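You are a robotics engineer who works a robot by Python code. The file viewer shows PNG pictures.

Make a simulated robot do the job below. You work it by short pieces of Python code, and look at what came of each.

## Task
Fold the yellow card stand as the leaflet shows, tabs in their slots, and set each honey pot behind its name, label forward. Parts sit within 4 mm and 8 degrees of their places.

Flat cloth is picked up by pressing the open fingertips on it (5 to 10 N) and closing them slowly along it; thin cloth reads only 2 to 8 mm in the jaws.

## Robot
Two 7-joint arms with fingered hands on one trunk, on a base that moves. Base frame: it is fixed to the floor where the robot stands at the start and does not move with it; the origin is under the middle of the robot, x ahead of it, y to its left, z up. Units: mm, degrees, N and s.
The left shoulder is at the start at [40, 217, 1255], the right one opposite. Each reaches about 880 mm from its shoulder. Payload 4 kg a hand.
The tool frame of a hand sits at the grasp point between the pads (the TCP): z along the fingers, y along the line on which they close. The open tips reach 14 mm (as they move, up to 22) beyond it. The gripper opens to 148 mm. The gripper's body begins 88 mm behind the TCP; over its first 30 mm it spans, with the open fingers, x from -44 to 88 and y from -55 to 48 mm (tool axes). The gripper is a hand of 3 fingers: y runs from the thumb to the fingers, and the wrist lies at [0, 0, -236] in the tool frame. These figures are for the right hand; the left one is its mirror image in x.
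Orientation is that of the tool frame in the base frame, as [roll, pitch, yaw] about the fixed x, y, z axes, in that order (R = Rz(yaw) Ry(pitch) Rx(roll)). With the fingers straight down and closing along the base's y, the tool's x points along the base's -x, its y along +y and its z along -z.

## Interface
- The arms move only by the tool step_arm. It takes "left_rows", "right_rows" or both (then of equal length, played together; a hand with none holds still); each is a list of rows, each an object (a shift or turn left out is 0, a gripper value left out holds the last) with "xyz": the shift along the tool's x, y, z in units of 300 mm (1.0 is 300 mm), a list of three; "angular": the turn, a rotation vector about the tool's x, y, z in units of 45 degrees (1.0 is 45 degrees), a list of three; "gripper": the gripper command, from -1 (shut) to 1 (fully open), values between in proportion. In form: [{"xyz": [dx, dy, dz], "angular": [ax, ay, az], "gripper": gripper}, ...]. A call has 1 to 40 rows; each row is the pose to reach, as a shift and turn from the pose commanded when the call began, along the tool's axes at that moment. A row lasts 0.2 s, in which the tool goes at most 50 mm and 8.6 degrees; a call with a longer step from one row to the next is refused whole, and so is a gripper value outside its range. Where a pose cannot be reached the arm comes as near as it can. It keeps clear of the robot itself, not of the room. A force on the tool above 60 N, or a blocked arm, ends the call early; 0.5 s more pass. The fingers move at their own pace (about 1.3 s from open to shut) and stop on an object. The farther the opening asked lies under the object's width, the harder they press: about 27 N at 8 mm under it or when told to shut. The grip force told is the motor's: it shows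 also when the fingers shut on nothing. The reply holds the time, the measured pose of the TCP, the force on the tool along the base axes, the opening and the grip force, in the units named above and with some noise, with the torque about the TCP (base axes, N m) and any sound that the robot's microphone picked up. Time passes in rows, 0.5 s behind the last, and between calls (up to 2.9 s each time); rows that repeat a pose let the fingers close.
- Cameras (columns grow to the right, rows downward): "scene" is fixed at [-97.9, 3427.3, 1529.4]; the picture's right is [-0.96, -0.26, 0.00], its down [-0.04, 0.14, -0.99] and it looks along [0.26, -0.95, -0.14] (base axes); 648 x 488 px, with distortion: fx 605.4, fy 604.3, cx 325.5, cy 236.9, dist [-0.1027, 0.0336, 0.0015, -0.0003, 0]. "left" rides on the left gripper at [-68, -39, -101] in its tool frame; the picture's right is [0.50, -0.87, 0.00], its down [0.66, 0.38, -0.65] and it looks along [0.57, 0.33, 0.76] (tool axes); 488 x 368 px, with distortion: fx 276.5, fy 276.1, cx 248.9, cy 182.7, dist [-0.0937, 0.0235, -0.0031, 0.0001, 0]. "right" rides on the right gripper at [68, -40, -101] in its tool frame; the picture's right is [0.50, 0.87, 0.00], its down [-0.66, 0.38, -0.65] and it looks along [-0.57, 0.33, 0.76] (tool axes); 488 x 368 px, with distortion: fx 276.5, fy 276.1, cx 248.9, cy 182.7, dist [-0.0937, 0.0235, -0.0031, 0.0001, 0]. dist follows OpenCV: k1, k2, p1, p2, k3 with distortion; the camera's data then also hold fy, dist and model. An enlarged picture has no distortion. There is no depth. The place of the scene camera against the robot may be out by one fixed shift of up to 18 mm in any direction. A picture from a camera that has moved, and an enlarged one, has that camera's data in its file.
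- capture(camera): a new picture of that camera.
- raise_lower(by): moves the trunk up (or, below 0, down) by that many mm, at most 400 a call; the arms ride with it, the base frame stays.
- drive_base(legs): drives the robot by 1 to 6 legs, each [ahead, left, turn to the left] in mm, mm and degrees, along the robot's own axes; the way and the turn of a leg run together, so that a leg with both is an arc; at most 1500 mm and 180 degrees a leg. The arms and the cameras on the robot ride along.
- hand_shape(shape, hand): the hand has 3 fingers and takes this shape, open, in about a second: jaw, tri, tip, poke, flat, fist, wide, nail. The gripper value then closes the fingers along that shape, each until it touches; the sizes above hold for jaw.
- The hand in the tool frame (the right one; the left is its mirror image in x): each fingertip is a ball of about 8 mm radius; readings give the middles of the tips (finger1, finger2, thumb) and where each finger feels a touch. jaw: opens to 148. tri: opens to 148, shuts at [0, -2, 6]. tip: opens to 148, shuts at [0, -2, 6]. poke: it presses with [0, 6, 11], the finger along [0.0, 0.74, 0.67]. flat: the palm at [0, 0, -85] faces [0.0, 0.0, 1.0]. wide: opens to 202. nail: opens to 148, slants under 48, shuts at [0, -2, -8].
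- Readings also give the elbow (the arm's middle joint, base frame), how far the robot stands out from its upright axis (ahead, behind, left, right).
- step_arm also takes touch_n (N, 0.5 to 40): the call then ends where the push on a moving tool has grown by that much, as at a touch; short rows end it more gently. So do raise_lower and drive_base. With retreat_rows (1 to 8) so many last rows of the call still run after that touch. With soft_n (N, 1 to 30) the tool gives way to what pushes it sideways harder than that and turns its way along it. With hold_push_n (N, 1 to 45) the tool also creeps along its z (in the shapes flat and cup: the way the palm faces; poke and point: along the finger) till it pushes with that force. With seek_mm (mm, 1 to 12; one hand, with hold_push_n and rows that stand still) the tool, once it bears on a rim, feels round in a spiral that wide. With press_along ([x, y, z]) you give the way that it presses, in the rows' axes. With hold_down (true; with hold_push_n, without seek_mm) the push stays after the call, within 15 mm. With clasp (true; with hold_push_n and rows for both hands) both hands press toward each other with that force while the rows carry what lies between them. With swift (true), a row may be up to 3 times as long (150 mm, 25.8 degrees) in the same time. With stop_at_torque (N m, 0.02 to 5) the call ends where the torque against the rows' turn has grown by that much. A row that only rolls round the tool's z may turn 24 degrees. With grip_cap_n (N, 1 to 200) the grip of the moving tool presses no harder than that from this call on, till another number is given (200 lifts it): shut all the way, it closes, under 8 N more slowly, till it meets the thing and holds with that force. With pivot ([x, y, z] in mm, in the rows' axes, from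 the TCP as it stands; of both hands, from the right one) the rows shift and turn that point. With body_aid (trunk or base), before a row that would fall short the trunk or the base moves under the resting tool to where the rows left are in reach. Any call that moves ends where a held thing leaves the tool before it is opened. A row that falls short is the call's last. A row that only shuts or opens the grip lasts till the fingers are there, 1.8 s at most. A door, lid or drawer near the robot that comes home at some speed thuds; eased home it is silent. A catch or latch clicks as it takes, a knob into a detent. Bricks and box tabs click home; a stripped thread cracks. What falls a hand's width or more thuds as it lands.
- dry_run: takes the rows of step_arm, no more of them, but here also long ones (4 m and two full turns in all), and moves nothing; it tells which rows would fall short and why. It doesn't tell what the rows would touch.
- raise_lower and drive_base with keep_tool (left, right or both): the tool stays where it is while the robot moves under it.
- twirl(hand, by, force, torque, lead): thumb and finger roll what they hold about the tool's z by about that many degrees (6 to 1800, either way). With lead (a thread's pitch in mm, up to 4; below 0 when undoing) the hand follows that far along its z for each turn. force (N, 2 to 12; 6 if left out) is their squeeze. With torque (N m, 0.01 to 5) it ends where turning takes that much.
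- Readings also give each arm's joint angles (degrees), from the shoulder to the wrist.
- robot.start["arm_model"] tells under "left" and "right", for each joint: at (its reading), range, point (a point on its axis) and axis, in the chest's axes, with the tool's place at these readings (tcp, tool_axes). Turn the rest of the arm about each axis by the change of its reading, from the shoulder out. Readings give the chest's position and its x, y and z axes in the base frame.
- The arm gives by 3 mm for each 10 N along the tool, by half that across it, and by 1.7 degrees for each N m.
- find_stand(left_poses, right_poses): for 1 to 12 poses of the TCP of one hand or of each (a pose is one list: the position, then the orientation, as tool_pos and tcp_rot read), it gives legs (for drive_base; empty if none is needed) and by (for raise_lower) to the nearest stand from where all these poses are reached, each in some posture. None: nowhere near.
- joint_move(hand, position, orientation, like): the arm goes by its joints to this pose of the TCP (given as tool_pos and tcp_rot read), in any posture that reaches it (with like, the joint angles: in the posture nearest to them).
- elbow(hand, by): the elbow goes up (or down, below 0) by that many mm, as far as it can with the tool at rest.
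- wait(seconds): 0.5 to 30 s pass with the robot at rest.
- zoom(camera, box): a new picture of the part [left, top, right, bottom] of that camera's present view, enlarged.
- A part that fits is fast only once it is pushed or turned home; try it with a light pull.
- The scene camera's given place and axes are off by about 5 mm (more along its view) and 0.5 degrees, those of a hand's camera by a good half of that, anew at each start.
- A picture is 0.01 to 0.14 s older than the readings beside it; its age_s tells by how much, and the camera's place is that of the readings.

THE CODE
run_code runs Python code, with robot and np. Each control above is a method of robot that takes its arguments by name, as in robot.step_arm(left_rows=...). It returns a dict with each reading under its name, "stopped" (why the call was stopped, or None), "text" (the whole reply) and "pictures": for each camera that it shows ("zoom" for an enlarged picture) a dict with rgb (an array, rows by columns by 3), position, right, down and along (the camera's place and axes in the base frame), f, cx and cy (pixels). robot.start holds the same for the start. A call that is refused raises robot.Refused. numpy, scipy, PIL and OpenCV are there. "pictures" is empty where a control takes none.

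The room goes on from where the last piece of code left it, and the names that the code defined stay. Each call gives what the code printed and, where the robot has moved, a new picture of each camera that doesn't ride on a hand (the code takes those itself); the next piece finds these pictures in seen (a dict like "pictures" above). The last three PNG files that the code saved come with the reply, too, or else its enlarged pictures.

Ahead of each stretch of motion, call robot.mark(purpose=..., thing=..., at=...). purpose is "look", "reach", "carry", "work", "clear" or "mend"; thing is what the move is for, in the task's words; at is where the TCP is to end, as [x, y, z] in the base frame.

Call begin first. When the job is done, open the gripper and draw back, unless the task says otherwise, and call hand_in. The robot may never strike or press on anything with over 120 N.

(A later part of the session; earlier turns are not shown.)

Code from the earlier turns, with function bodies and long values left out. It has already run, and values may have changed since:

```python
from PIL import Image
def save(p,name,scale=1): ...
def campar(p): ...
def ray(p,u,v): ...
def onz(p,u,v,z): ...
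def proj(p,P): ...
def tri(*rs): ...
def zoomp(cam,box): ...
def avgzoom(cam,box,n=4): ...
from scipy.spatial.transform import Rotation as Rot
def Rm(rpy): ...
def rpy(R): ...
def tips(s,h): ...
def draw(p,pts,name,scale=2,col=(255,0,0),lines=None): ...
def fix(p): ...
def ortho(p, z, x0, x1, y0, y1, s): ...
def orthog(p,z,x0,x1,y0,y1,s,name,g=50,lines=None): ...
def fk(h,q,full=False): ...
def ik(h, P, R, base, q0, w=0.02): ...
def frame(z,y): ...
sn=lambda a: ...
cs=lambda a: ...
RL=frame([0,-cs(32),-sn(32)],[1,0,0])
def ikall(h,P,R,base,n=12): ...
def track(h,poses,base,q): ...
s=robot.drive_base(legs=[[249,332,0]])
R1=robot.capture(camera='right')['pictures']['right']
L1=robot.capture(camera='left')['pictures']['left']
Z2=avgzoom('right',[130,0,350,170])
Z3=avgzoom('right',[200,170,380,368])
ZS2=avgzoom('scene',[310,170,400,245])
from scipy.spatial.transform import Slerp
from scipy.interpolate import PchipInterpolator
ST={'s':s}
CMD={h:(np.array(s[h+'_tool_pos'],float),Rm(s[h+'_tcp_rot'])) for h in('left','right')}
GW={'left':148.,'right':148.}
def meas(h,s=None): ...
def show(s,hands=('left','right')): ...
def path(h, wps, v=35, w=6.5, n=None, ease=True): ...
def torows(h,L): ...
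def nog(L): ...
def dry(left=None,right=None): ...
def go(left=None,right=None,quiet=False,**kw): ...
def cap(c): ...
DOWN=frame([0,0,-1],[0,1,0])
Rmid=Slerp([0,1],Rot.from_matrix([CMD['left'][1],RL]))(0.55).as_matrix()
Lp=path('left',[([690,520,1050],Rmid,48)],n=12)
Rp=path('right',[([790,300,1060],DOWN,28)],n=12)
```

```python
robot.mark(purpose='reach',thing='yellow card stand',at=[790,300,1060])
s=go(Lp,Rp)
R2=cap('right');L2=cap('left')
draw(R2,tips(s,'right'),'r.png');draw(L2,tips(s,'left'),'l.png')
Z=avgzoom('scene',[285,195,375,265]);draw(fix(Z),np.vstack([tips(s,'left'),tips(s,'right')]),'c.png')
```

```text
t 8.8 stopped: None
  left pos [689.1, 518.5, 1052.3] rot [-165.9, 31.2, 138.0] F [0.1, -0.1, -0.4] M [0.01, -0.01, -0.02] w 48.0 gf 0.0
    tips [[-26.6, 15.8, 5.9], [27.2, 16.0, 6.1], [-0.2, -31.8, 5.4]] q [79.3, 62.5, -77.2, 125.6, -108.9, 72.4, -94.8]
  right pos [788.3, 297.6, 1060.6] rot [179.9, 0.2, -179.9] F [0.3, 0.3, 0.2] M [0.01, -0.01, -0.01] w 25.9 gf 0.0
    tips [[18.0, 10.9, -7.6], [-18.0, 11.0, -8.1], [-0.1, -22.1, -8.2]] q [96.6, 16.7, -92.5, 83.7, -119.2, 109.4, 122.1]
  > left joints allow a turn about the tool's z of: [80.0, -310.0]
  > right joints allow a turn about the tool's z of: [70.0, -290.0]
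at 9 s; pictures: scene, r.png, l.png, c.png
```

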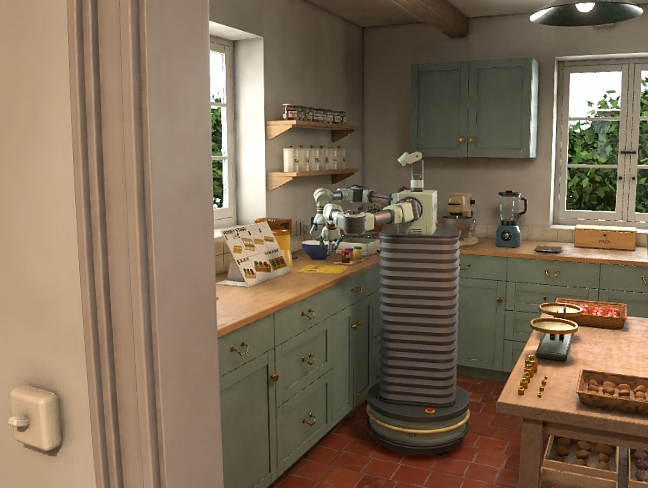

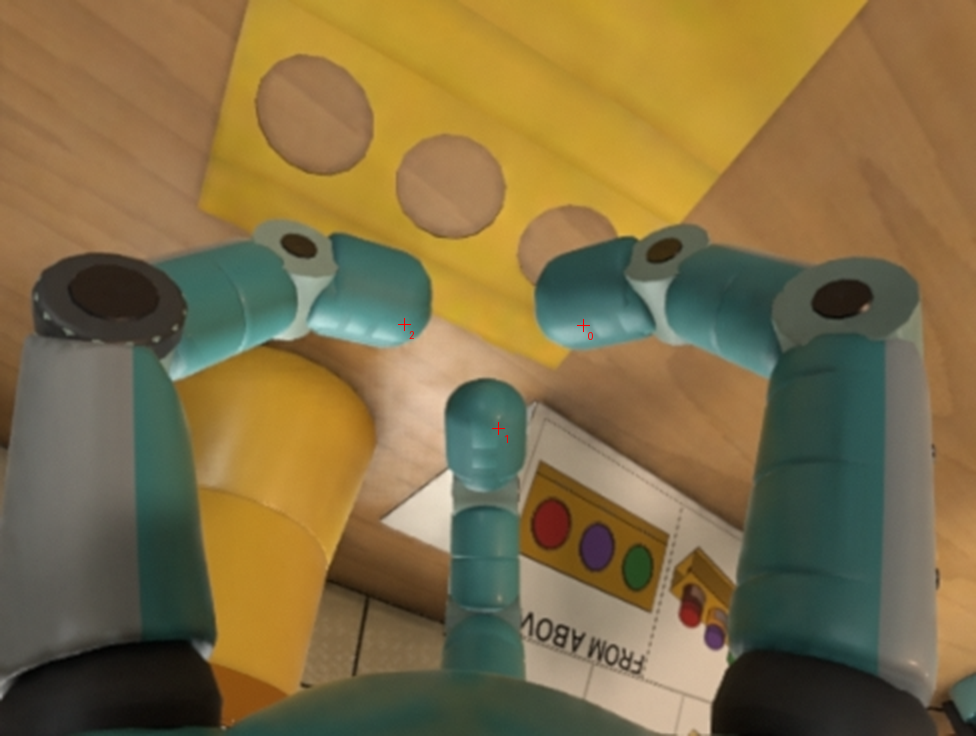

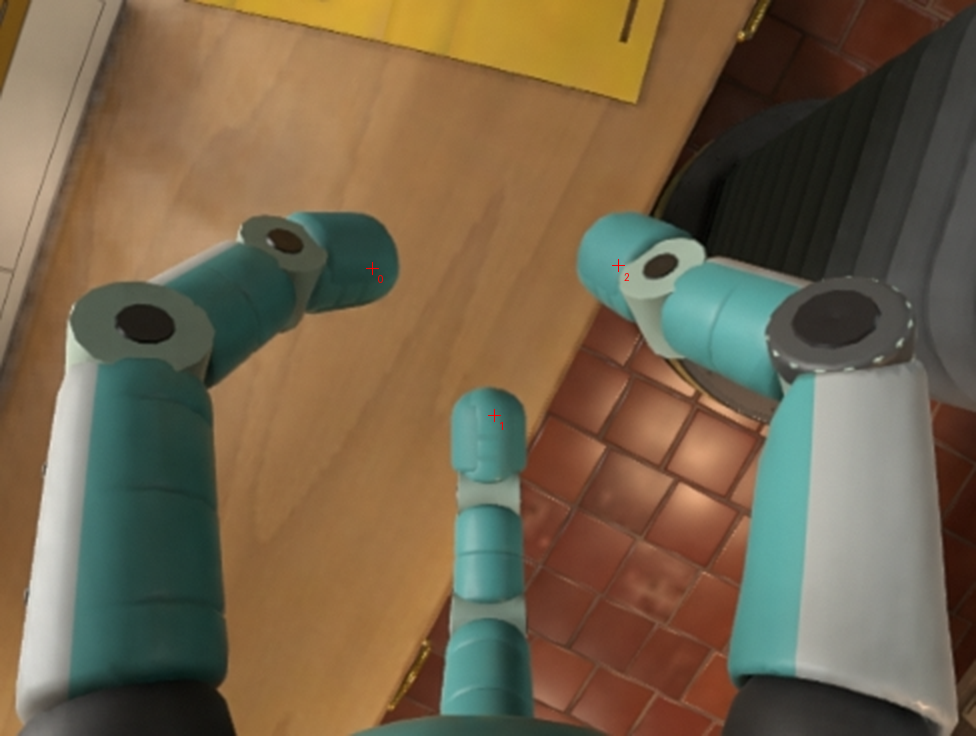

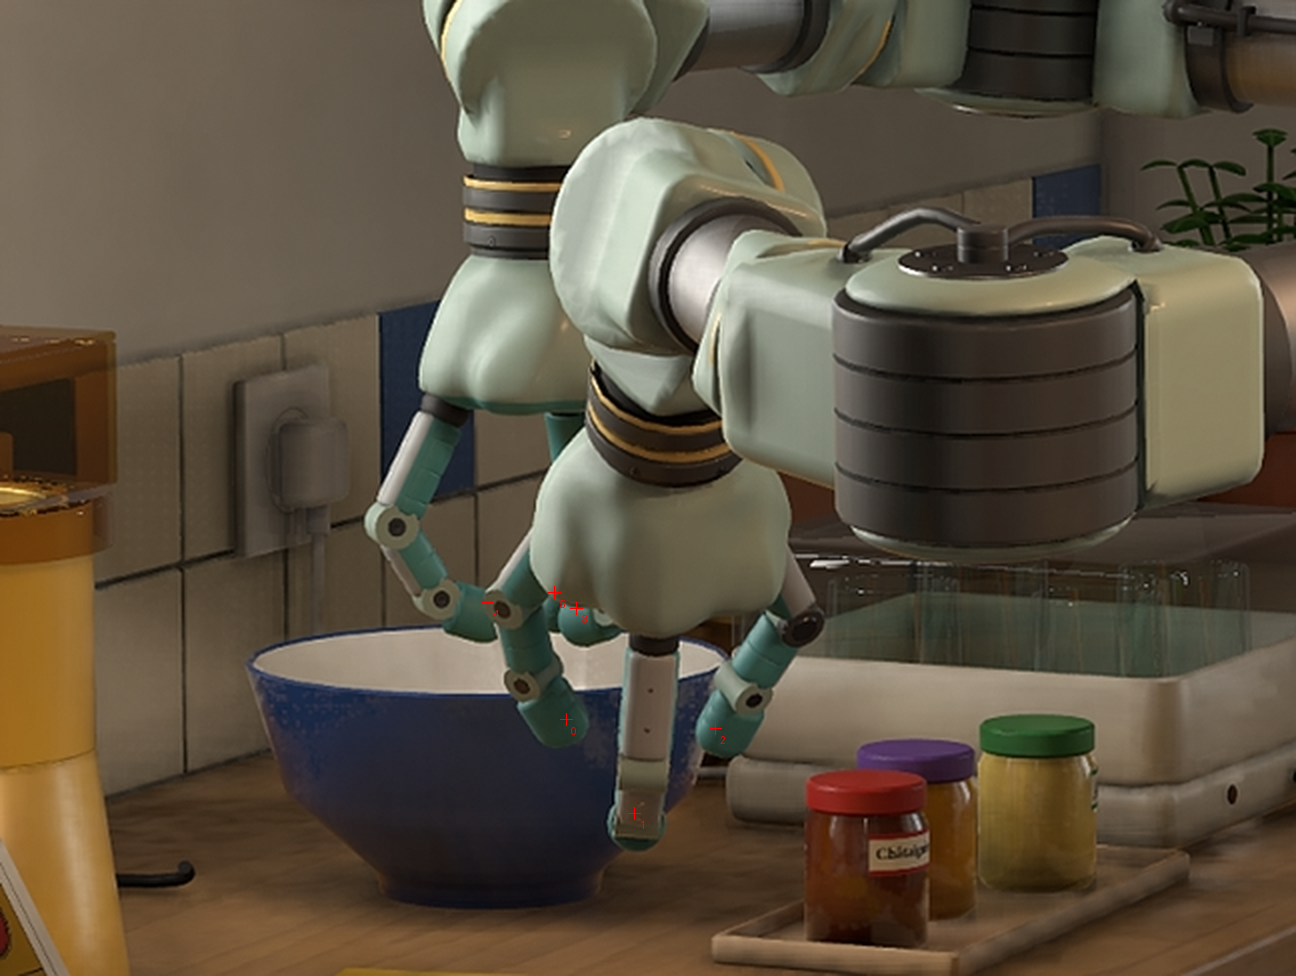

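```python
Z=avgzoom('scene',[305,222,350,256],6);draw(fix(Z),np.vstack([tips(s,'left'),tips(s,'right')]),'c.png')
Z=avgzoom('right',[110,90,380,290],3);draw(Z,tips(s,'right'),'r.png',3)
Z4=avgzoom('right',[90,0,330,190],4);orthog(Z4,900,720,930,150,440,4,'b.png',g=20)
```

```text
at 9 s; pictures: c.png, r.png, b.png
```

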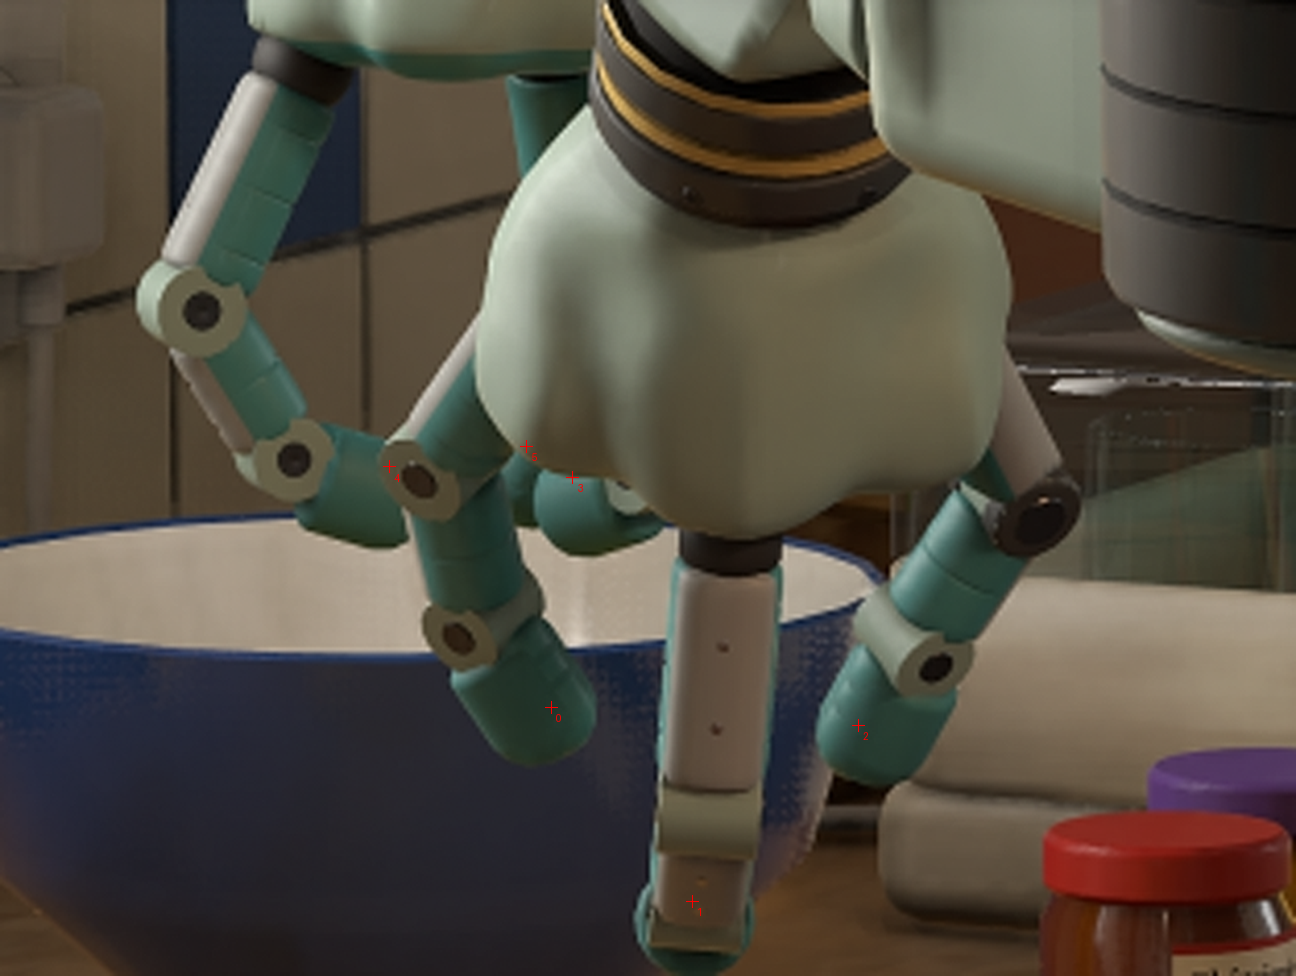

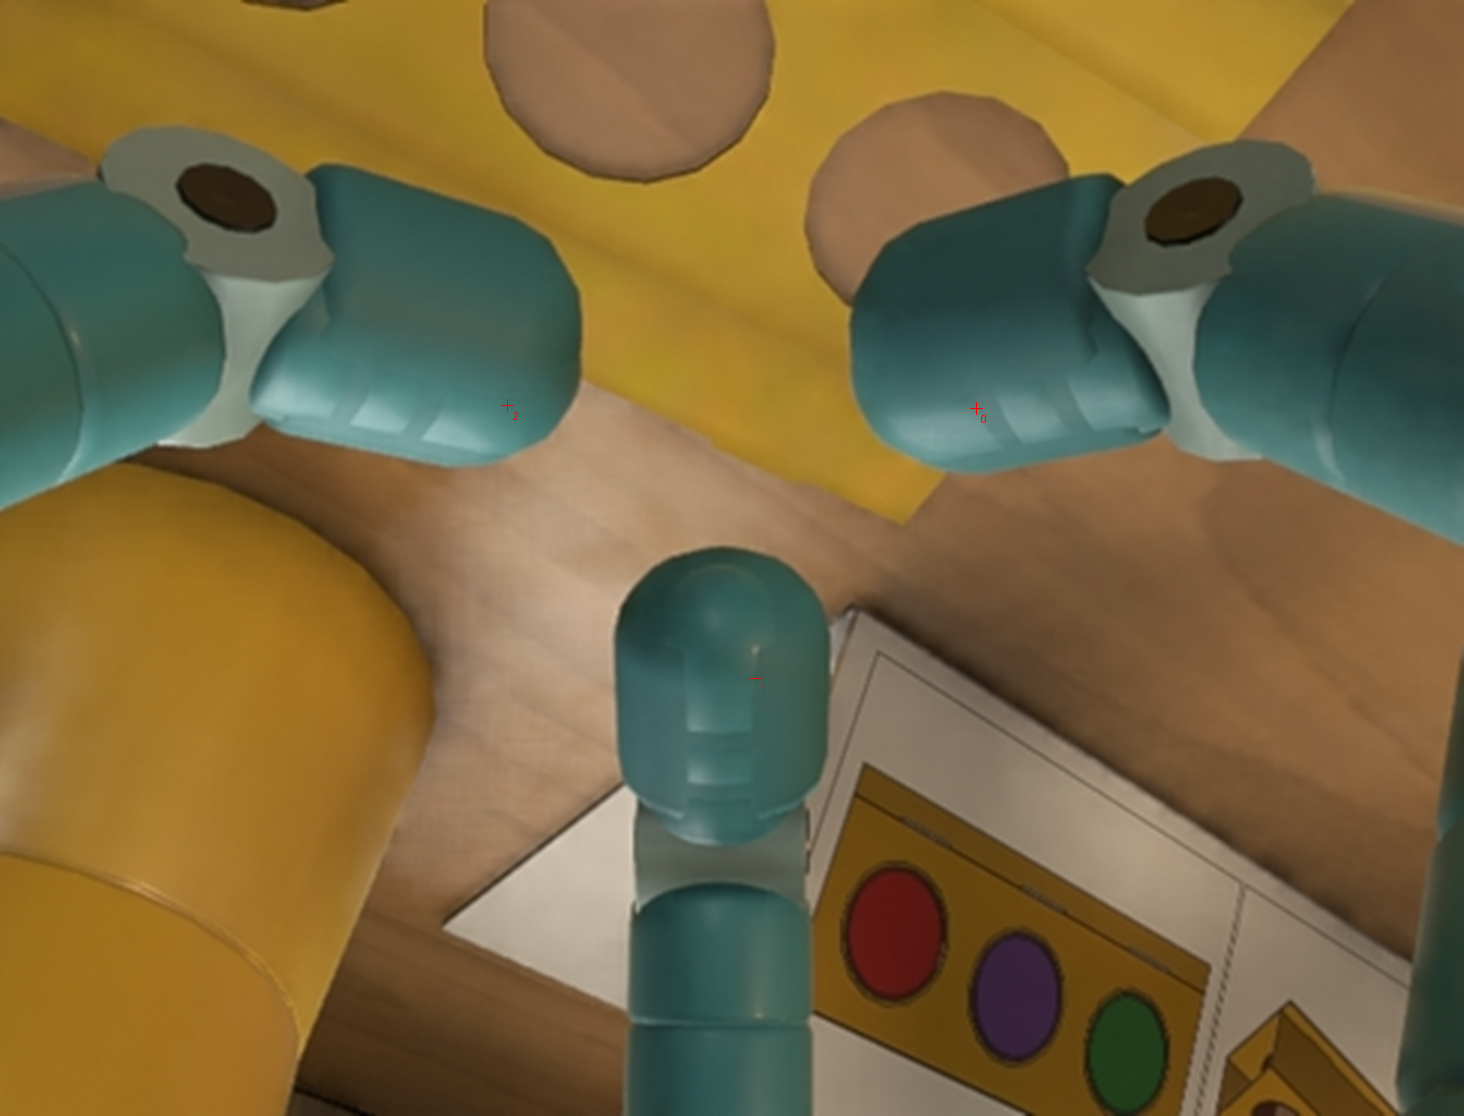

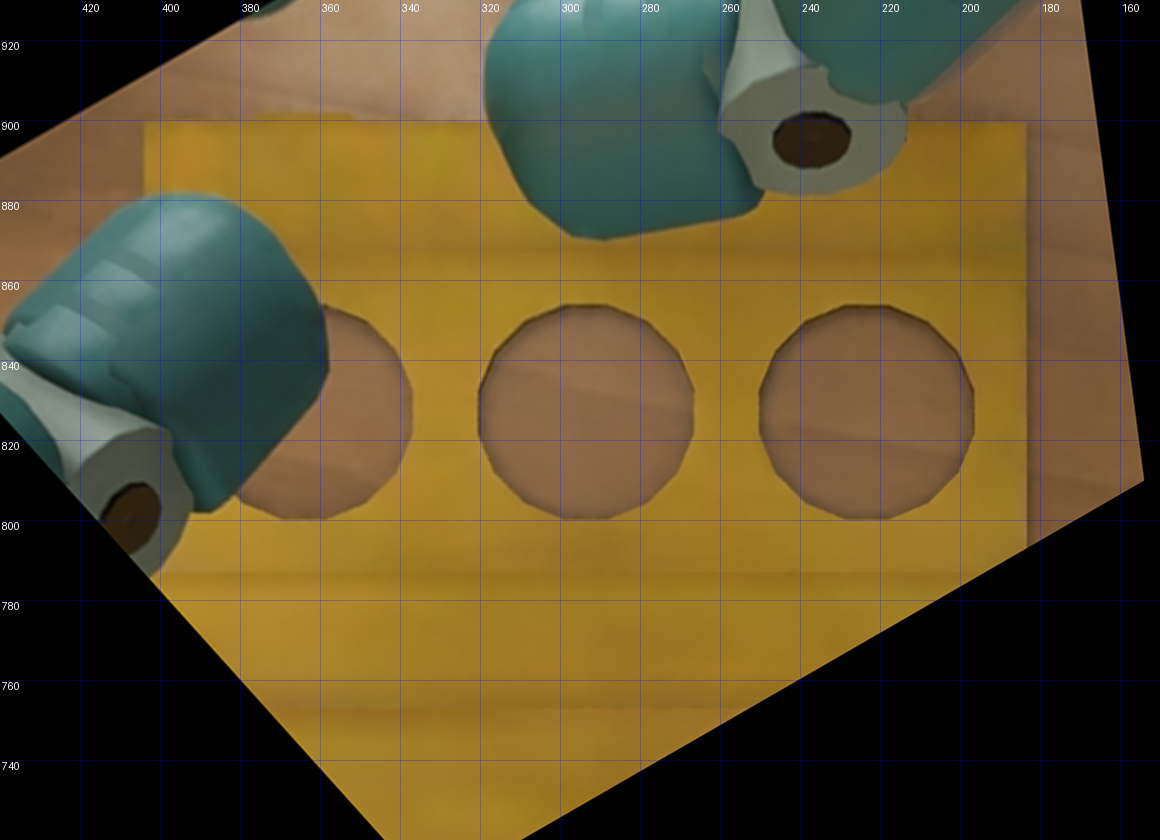

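```python
RZ=lambda a:Rm([0,0,a]); RY=lambda a:Rm([0,a,0])
RN=RZ(60)@DOWN           # finger2 toward +y (in the hole), thumb and finger1 outside the edge
RH=frame([0,-sn(40),-cs(40)],[0,cs(40),-sn(40)])   # left: thumb on top, two fingers press
tipL=np.array([0,15.9,6.])
PH=np.array([714,345,908+22])-RH@tipL
print(PH,RN@np.array([-.866,.5,0]))
Lp=path('left',[(PH+[0,20,35],RH),(PH,RH)],n=10)
Rp=path('right',[([827,190,975],RN,44),([827,185,930],RN,44)],n=10)
for L in(Lp,Rp): print(max(np.linalg.norm(L[i+1][0]-L[i][0]) for i in range(len(L)-1)),max(np.degrees(Rot.from_matrix(L[i][1].T@L[i+1][1]).magnitude()) for i in range(len(L)-1)))
Lp=path('left',[(PH+[0,20,35],RH),(PH,RH)],n=13)
Rp=path('right',[([827,190,975],RN,44),([827,185,930],RN,44)],n=13)
dry(Lp,Rp)
C1=np.array([753.5,0,899.3])
def arcR(th,P0=np.array([827,185,904.]),R0=None):
    R0=RN if R0 is None else R0
    Q=RY(-th);return C1+Q@(P0-C1),Q@R0
ex=[(np.array([827,185,930.]),RN,None),(np.array([827,185,904.]),RN,None)]+[arcR(t)+(None,) for t in range(5,66,5)]
dry(right=[Rp[5]]+ex)
```

```text
[714.  336.7 944.8] [-0.  1.  0.]
27.836759498230162 7.194029721853854
32.91920910930477 8.248757882184448
every row is in reach
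left fingertips at the last pose, as now bent (base frame): [[740.0, 344.0, 933.0], [686.0, 344.0, 933.0], [713.0, 307.0, 963.0]]
right fingertips at the last pose, as now bent (base frame): [[806.0, 173.0, 938.0], [824.0, 204.0, 938.0], [844.0, 172.0, 938.0]]
right hand would fall short: row 12, 13, 14, 15, 16 (row 12: joint 3, 5 at its end (1 is at the shoulder); short by 7.0 mm and 6.0 degrees; another posture of the arm reaches the last pose; with body_aid the robot looks for a place from which the rows are in reach)
right fingertips at the last pose, as now bent (base frame): [[763.0, 173.0, 955.0], [771.0, 204.0, 971.0], [779.0, 172.0, 989.0]]
at 9 s; pictures: scene
```

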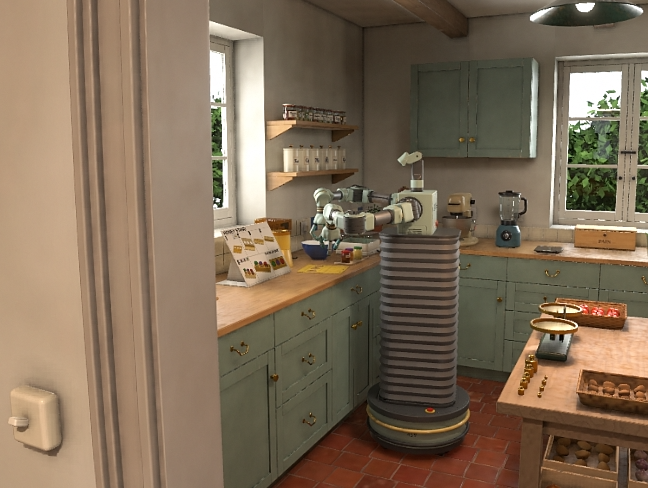

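```python
def sideR(th,t_in,t_out):
    n=np.array([-sn(th),0,cs(th)]);u=np.array([cs(th),0,sn(th)])
    z=-np.array([0,1,0])*cs(t_in)-u*sn(t_in)
    return frame(z*cs(t_out)+n*sn(t_out),n)
def ikm(h,P,R,base,q0):
    # stay off the limits a bit
    return ik(h,P,R,base,q0,w=.004)
for base in [(250.5,340.6,.6,1254),(250.5,340.6,.6,1150),(250.5,340.6,.6,1080),(200,340.6,.6,1150)]:
    print(base)
    q=np.array(s['right_joint angles']);q[6]-=60
    for t in range(0,71,10):
        P,R=arcR(t);q,e,el=ikm('right',P,R,base,q)
        if t in(0,40,50,60,70):print('  R',t,q,round(e,1),el)
    q=np.array(s['left_joint angles'])
    for P,R in [(PH,RH),([800,400,955],sideR(50,15,-22)),([754,400,973],sideR(90,20,0)),([713,400,933],sideR(180,0,15))]:
        q,e,el=ikm('left',P,R,base,q);print('  L',q,round(e,1),el,R[:,2]*100)
```

```text
(250.5, 340.6, 0.6, 1254)
  R 0 [  80.9   25.9  -96.2   75.  -123.3   93.6   52.7] 0.0 [ 631.9   -6.  1198.9]
  R 40 [ 109.3   21.9 -143.7  117.3 -161.    62.9  137.4] 9.3 [ 628.5    7.  1347.2]
  R 50 [ 111.9   17.9 -144.   118.6 -161.    68.3  139.4] 53.3 [ 630.6   31.3 1365.1]
  R 60 [ 114.    11.  -144.   120.3 -161.    77.4  143.1] 95.8 [ 633.9   74.  1381.1]
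  R 70 [ 115.5   -0.5 -144.   123.  -161.    91.7  150. ] 133.7 [ 632.5  147.5 1391.6]
  L [  62.4   32.6  -74.9  103.7 -113.6   68.6  -46.6] 0.0 [ 577.8  731.8 1113.6] [  0.  -64.3 -76.6]
  L [ 47.5  35.9 -54.7  83.6 -84.8  61.2  43.7] 0.0 [ 528.3  753.2 1059.6] [ 13.3 -89.6 -42.5]
  L [ 44.1  37.5 -51.   87.1 -80.3  69.1  -1. ] 0.0 [ 512.8  762.4 1050.9] [ -0.  -94.  -34.2]
  L [ 31.7  36.6 -43.7  89.4 -80.5  69.3 -98. ] 0.0 [ 466.9  759.3 1007.4] [ -0.  -96.6 -25.9]
(250.5, 340.6, 0.6, 1150)
  R 0 [  91.8   27.4  -95.8   79.1 -119.7  103.4   49.7] 0.0 [ 632.8  -15.  1159.4]
  R 40 [  94.5   39.8 -100.3  123.1 -160.3   95.6   91.4] 0.0 [ 594.6  -84.9 1169.8]
  R 50 [ 124.9   22.2 -143.7  128.7 -161.    69.6  139.3] 16.1 [ 590.8    4.8 1329.3]
  R 60 [ 128.1   16.1 -144.   130.6 -161.    75.9  143.5] 57.7 [ 588.6   41.6 1352.1]
  R 70 [ 130.4    4.3 -144.   133.3 -161.    87.6  151.8] 95.4 [ 586.8  116.2 1370.3]
  L [  74.2   33.5  -72.9  108.3 -107.7   75.3  -41.6] 0.0 [ 598.2  737.1 1073.8] [  0.  -64.3 -76.6]
  L [ 58.6  40.3 -57.5  92.4 -83.8  61.6  57.4] 0.0 [ 547.4  776.2 1012.7] [ 13.3 -89.6 -42.5]
  L [ 54.3  41.5 -52.   95.9 -78.5  68.4  13.1] 0.0 [533.  783.2 998.8] [ -0.  -94.  -34.2]
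  L [ 39.9  41.7 -43.5 101.7 -79.7  66.4 -80.7] 0.0 [487.9 786.1 946.4] [ -0.  -96.6 -25.9]
(250.5, 340.6, 0.6, 1080)
  R 0 [  99.2   27.1  -95.7   78.  -117.1  110.1   45.6] 0.0 [ 629.7  -12.8 1133.3]
  R 40 [ 100.7   40.2  -94.1  122.4 -152.4  100.8   84.2] 0.0 [ 589.1  -86.4 1135.3]
  R 50 [ 111.9   39.  -111.5  131.2 -161.    93.7  103.5] 0.0 [ 579.2  -81.9 1183.9]
  R 60 [ 136.6   20.1 -144.   135.  -161.    73.9  142.5] 27.8 [ 551.2   16.5 1318.4]
  R 70 [ 139.7   11.3 -144.   137.4 -161.    81.9  149.1] 66.8 [ 545.3   71.6 1341.9]
  L [  82.7   33.1  -71.5  107.9 -102.1   79.6  -40.3] 0.0 [ 607.2  735.4 1051.2] [  0.  -64.3 -76.6]
  L [ 69.5  42.7 -62.7  94.8 -78.9  60.9  63.5] 0.0 [560.3 787.  994.9] [ 13.3 -89.6 -42.5]
  L [ 64.4  43.7 -55.6  98.4 -74.   67.5  19.9] 0.0 [547.9 793.3 976.1] [ -0.  -94.  -34.2]
  L [ 48.6  44.6 -45.4 106.5 -76.9  64.6 -71.1] 0.0 [507.3 799.9 916. ] [ -0.  -96.6 -25.9]
(200, 340.6, 0.6, 1150)
  R 0 [  91.5   20.4  -96.5   60.5 -118.1  103.5   38.1] 0.0 [ 596.7   27.7 1158.2]
  R 40 [  95.9   37.1 -102.4  111.6 -154.2   86.1   89.4] 0.0 [ 552.8  -70.7 1177.4]
  R 50 [ 121.3   23.  -143.1  119.6 -161.    64.2  136.5] 3.7 [ 549.4    0.1 1309.7]
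  R 60 [ 124.4   18.6 -144.   121.  -161.    68.9  139.5] 47.4 [ 547.1   26.4 1330.8]
  R 70 [ 126.7   11.7 -144.   122.7 -161.    77.6  143.4] 89.6 [ 546.8   69.2 1348.5]
  L [  76.4   30.1  -74.1   95.5 -102.9   76.3  -51.8] 0.0 [ 560.3  717.6 1082.8] [  0.  -64.3 -76.6]
  L [ 64.8  35.2 -62.3  77.5 -77.6  65.   47. ] 0.0 [ 526.7  748.4 1031.5] [ 13.3 -89.6 -42.5]
  L [ 60.9  36.9 -56.9  81.7 -74.5  72.6   3.9] 0.0 [ 513.3  758.4 1017.2] [ -0.  -94.  -34.2]
  L [ 46.9  37.7 -47.4  88.9 -77.   70.8 -88.1] 0.0 [471.9 764.8 960.5] [ -0.  -96.6 -25.9]
at 9 s; pictures: none, as the robot has not moved
```

```python
def toolcam(p,h,s):
    P,R=meas(h,s);q=dict(p)
    q['position']=R.T@(np.array(p['position'])-P)
    for k in('right','down','along'): q[k]=R.T@np.array(p[k])
    return q
def jointrz(q,uv,dirv,off):
    o,d=ray(q,uv[0]/2-.5,uv[1]/2-.5);e=np.array([dirv[0],dirv[1],0]);n=np.array([-e[1],e[0],0])
    if n@o<0:n=-n
    P=o+d*(off-n@o)/(n@d);return round(P@e,1),round(P[2],1)
qL=toolcam(L2,'left',s);qR=toolcam(R2,'right',s);print(qL['position'],qR['position'])
f1L=(-.866,.5);f1R=(.866,.5);th=(0,-1)
for nm,q,d,uvs in [('L48 f1',qL,f1L,[(146,323),(285,240)]),('L48 th',qL,th,[(838,317),(659,266)]),('Rnail f1',qR,f1R,[(843,298),(664,249)]),('Rnail th',qR,th,[(113,291),(298,245)]),('Lopen f1',qL,f1L,[(44,318),(88,174)]),('Lopen th',qL,th,[(915,313),(884,172)]),('Ropen f1',qR,f1R,[(911,293),(875,158)]),('Ropen th',qR,th,[(44,287),(87,152)])]:
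    print(nm,[jointrz(q,uv,d,9) for uv in uvs])
```

```text
[ -67.2  -40.  -100.9] [  69.2  -39.2 -101.5]
L48 f1 [(np.float64(57.8), np.float64(-44.0)), (np.float64(48.2), np.float64(-12.4))]
L48 th [(np.float64(58.3), np.float64(-43.0)), (np.float64(39.7), np.float64(-14.3))]
Rnail f1 [(np.float64(61.0), np.float64(-39.4)), (np.float64(42.0), np.float64(-8.6))]
Rnail th [(np.float64(65.1), np.float64(-40.2)), (np.float64(47.0), np.float64(-11.2))]
Lopen f1 [(np.float64(67.4), np.float64(-49.5)), (np.float64(79.0), np.float64(-18.5))]
Lopen th [(np.float64(65.9), np.float64(-47.4)), (np.float64(77.9), np.float64(-16.5))]
Ropen f1 [(np.float64(68.0), np.float64(-43.4)), (np.float64(80.0), np.float64(-10.6))]
Ropen th [(np.float64(71.8), np.float64(-44.3)), (np.float64(84.0), np.float64(-12.0))]
at 9 s; pictures: none, as the robot has not moved
```

```python
def handpts(h,P,R,w,shape='tip'):
    r=w/2+8
    if shape=='nail' and w<=50: J=[(36,-88),(61+(r-21.5)*.25,-41),(43+(r-21.5),-12),(r+1.5,-4.5)]
    else: J=[(36,-88),(np.interp(r,[8,32,82],[49,58,66]),-44),(np.interp(r,[8,32,82],[24,44,78]),-14),(r+3,4)]
    J=np.array(J,float);out=[]
    for nm,d in (('fA',(.866,.5)),('fB',(-.866,.5)),('th',(0,-1))):
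        for i in range(3):
            for t in np.linspace(0,1,5):
                a=J[i]*(1-t)+J[i+1]*t;out.append((nm+str(i),[a[0]*d[0],a[0]*d[1],a[1]],10.5))
        for z in(-100,-120): out.append(('palm',[d[0]*30,d[1]*30,z],22))
    for z in(-105,-130): out.append(('palm',[0,0,z],38))
    for z in(-160,-185): out.append(('neck',[0,0,z],32))
    out.append(('wrist',[0,0,-236],58))
    sx=1 if h=='right' else -1
    out.append(('cam',[sx*72,-42,-108],19))
    return [a[0] for a in out],np.array(P)+np.array([a[1] for a in out])@R.T,np.array([a[2] for a in out])
YL,YR=403.5,183.2
def chain(a1,a2,a3,c1=None):
    c=np.array([753.5,899.3]) if c1 is None else np.array(c1);pts=[c];a=0
    for L,da in((32.6,a1),(81.2,a2),(32.5,a3)):
        a+=da;pts.append(pts[-1]+L*np.array([cs(a),sn(a)]))
    return np.array(pts)
def clear_panels(H,ch,panels=(0,1,2),skip=()):
    nm,P,r=H;best=(1e9,None)
    for i in panels:
        a,b=ch[i],ch[i+1];d=b-a;xz=P[:,[0,2]];t=np.clip((xz-a)@d/(d@d),0,1)
        dy=np.maximum(0,np.maximum(P[:,1]-YL,YR-P[:,1]))
        D=np.sqrt(((xz-a-np.outer(t,d))**2).sum(1)+dy**2)-r-.75
        for k in range(len(D)):
            if nm[k] not in skip and D[k]<best[0]: best=(round(float(D[k]),1),nm[k],i)
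    return best
def low(H,skip=()):
    nm,P,r=H;o={}
    for n_,p,q in zip(nm,P,r): o[n_]=min(o.get(n_,1e9),round(float(p[2]-q-900),1))
    return sorted(o.items(),key=lambda a:a[1])[:6]
def hh(H1,H2):
    D=np.linalg.norm(H1[1][:,None]-H2[1][None],axis=2)-H1[2][:,None]-H2[2][None]
    i,j=np.unravel_index(D.argmin(),D.shape);return round(float(D[i,j]),1),H1[0][i],H2[0][j]
base=(250.5,340.6,.6,1150)
for z in [(.45,-.6,-.66),(.4,-.7,-.6),(.55,-.5,-.67)]:
  for roll in (0,-60,60):
    R=frame(z,[0,0,-1])@Rm([0,0,roll])
    P=np.array([706,360,915.]);H=handpts('left',P,R,16);P[2]-=low(H)[0][1];H=handpts('left',P,R,16)
    q,e,el=ikm('left',P,R,base,np.array(s['left_joint angles']))
    print(z,roll,P,[clear_panels(H,chain(t,0,0)) for t in(100,112)],low(H)[:3],q,round(e,1))
```

```text
(0.45, -0.6, -0.66) 0 [706.  360.  920.3] [(19.3, 'th1', 1), (-1.3, 'th1', 1)] [('fA2', 0.0), ('fB2', 0.0), ('fA1', 7.5)] [  57.5   38.6  -66.4  132.4 -155.4   78.1   11.5] 0.0
(0.45, -0.6, -0.66) -60 [706.  360.  927.4] [(-3.9, 'th0', 1), (-9.7, 'th1', 1)] [('fB2', -0.0), ('fB1', 3.1), ('fB0', 6.9)] [  55.7   37.5  -62.5  132.7 -155.4   81.8   68.4] 0.0
(0.45, -0.6, -0.66) 60 [706.  360.  927.4] [(-3.9, 'fB0', 1), (-9.7, 'fB1', 1)] [('fA2', -0.0), ('fA1', 3.1), ('fA0', 6.9)] [  59.6   38.9  -67.6  132.8 -154.5   77.8  -47. ] 0.0
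(0.4, -0.7, -0.6) 0 [706.  360.  920.5] [(19.0, 'fB1', 0), (1.3, 'th0', 1)] [('fA2', -0.0), ('fB2', -0.0), ('fA1', 6.1)] [  52.1   41.   -61.3  129.7 -145.7   67.4    1.1] 0.0
(0.4, -0.7, -0.6) -60 [706.  360.  928.1] [(-6.5, 'th0', 1), (-10.3, 'th1', 1)] [('fB2', -0.0), ('fB1', 1.4), ('fB0', 2.2)] [  48.2   38.6  -54.3  130.1 -146.2   73.8   55.7] 0.0
(0.4, -0.7, -0.6) 60 [706.  360.  928.1] [(-6.5, 'fB0', 1), (-10.3, 'fB1', 1)] [('fA2', -0.0), ('fA1', 1.4), ('fA0', 2.2)] [  56.2   42.2  -65.2  130.1 -144.8   65.1  -55.2] 0.0
(0.55, -0.5, -0.67) 0 [706.  360.  920.2] [(18.5, 'th2', 1), (-2.0, 'th1', 1)] [('fA2', -0.0), ('fB2', -0.0), ('fA1', 7.7)] [  79.9   38.3  -92.4  134.  -161.    73.    42.4] 15.4
(0.55, -0.5, -0.67) -60 [706.  360.  927.3] [(3.5, 'th1', 1), (-10.7, 'th1', 1)] [('fB2', 0.0), ('fB1', 3.4), ('fB0', 7.6)] [  81.5   38.1  -93.1  134.7 -161.    73.5  103.6] 13.0
(0.55, -0.5, -0.67) 60 [706.  360.  927.3] [(3.5, 'fB1', 1), (-10.7, 'fB1', 1)] [('fA2', 0.0), ('fA1', 3.4), ('fA0', 7.6)] [  81.5   38.1  -93.2  134.7 -161.    73.5  -16.4] 13.1
at 9 s; pictures: none, as the robot has not moved
```

```python
robot.mark(purpose='reach',thing='yellow card stand',at=[827,185,930])
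P0={h:meas(h)[0] for h in CMD}
s=robot.raise_lower(by=-90);ST['s']=s;show(s)
for h in CMD: CMD[h]=meas(h)
RH=frame([.42,-.66,-.62],[0,0,-1]);PH=np.array([702,360,940.])
Lp=path('left',[([690,440,975],Slerp([0,1],Rot.from_matrix([CMD['left'][1],RH]))(.6).as_matrix(),25),(PH,RH,8)],n=14)
Rp=path('right',[([820,200,960],RZ(50)@DOWN,44),([827,185,928],RN,44)],n=14)
print([ (hh(handpts('left',*a),handpts('right',*b,'nail'))[0],low(handpts('left',*a))[0][1]) for a,b in zip(Lp,Rp)])
t=dry(Lp,Rp)
```

```text
t 10.6 stopped: None
  left pos [688.8, 517.4, 962.5] rot [-165.9, 31.3, 138.0] F [-0.5, 0.7, 0.0] M [0.0, -0.01, -0.01] w 48.0 gf 0.2
    tips [[-26.6, 15.8, 5.9], [27.2, 16.0, 6.1], [-0.2, -31.8, 5.4]] q [78.9, 62.3, -77.0, 125.5, -109.1, 72.4, -94.8]
  right pos [788.1, 297.6, 971.8] rot [179.9, 0.2, -180.0] F [0.5, -0.5, 0.1] M [-0.01, -0.01, -0.02] w 25.9 gf 0.2
    tips [[18.0, 10.9, -7.6], [-18.0, 11.0, -8.1], [-0.1, -22.1, -8.2]] q [96.2, 16.7, -91.9, 83.6, -119.9, 109.9, 121.8]
[(167.3, 32.4), (170.2, 35.3), (173.4, 37.9), (176.8, 40.3), (180.4, 42.4), (183.9, 44.3), (187.3, 46.0), (183.5, 47.6), (176.2, 47.8), (168.3, 44.6), (160.6, 39.5), (152.8, 33.6), (144.3, 27.4), (136.0, 21.1)]
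every row is in reach
left fingertips at the last pose, as now bent (base frame): [[722.0, 380.0, 923.0], [676.0, 351.0, 923.0], [715.0, 340.0, 961.0]]
right fingertips at the last pose, as now bent (base frame): [[808.0, 174.0, 934.0], [826.0, 205.0, 934.0], [846.0, 173.0, 934.0]]
at 11 s; pictures: scene
```

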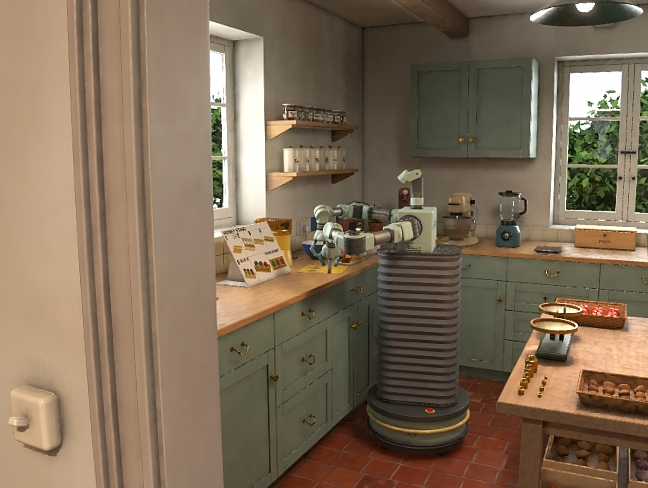

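```python
R3=cap('right');Z5=avgzoom('right',[60,0,400,256],3);S3=s
s=go(Lp,Rp)
R4=cap('right');L4=cap('left');S4=s
def cardlines(z=900,dx=0,dy=0):
    Ls=[[[659+dx,183+dy,z],[659+dx,403+dy,z],[900+dx,403+dy,z],[900+dx,183+dy,z],[659+dx,183+dy,z]]]
    Ls=[np.vstack([np.linspace(L[i],L[i+1],20) for i in range(len(L)-1)]) for L in Ls]
    for x in(753.5,786.3,867.5): Ls.append(np.linspace([x+dx,183+dy,z],[x+dx,403+dy,z],20))
    for y in(223,293,363):
        a=np.radians(np.arange(0,361,10));Ls.append(np.stack([827+dx+27*np.cos(a),y+dy+27*np.sin(a),np.full(len(a),z)],1))
    return Ls
def vis(p,Ls):
    out=[]
    for L in Ls:
        L=np.array(L);d=L-np.array(p['position']);d/=np.linalg.norm(d,axis=1)[:,None]
        L=L[d@np.array(p['along'])>.62]
        if len(L)>1: out.append(L)
    return out
draw(R4,tips(s,'right'),'r.png',3,lines=vis(R4,cardlines()));draw(L4,tips(s,'left'),'l.png',2,lines=vis(L4,cardlines()))
Z=avgzoom('scene',[290,230,360,285]);draw(fix(Z),np.vstack([tips(s,'left'),tips(s,'right')]),'c.png')
```

```text
t 14.6 stopped: None
  left pos [701.2, 362.5, 939.3] rot [-128.4, -0.1, -147.7] F [-0.1, 0.4, -0.8] M [0.03, 0.02, 0.02] w 8.9 gf 0.0
    tips [[-11.3, 5.8, 5.8], [10.0, 5.9, 5.1], [-0.6, -12.1, 6.2]] q [57.3, 41.5, -66.4, 132.6, -150.1, 70.0, 9.1]
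  right pos [825.5, 183.2, 925.5] rot [179.7, 0.0, -120.0] F [0.8, -0.3, -0.2] M [-0.02, 0.01, -0.02] w 41.6 gf 0.0
    tips [[24.4, 14.5, -8.3], [-25.3, 15.2, -8.0], [-0.6, -30.0, -8.5]] q [96.2, 27.4, -101.5, 79.4, -113.2, 99.2, 51.1]
  > left joints allow a turn about the tool's z of: [230.0, -200.0]
  > right joints allow a turn about the tool's z of: [140.0, -220.0]
at 15 s; pictures: scene, r.png, l.png, c.png
```

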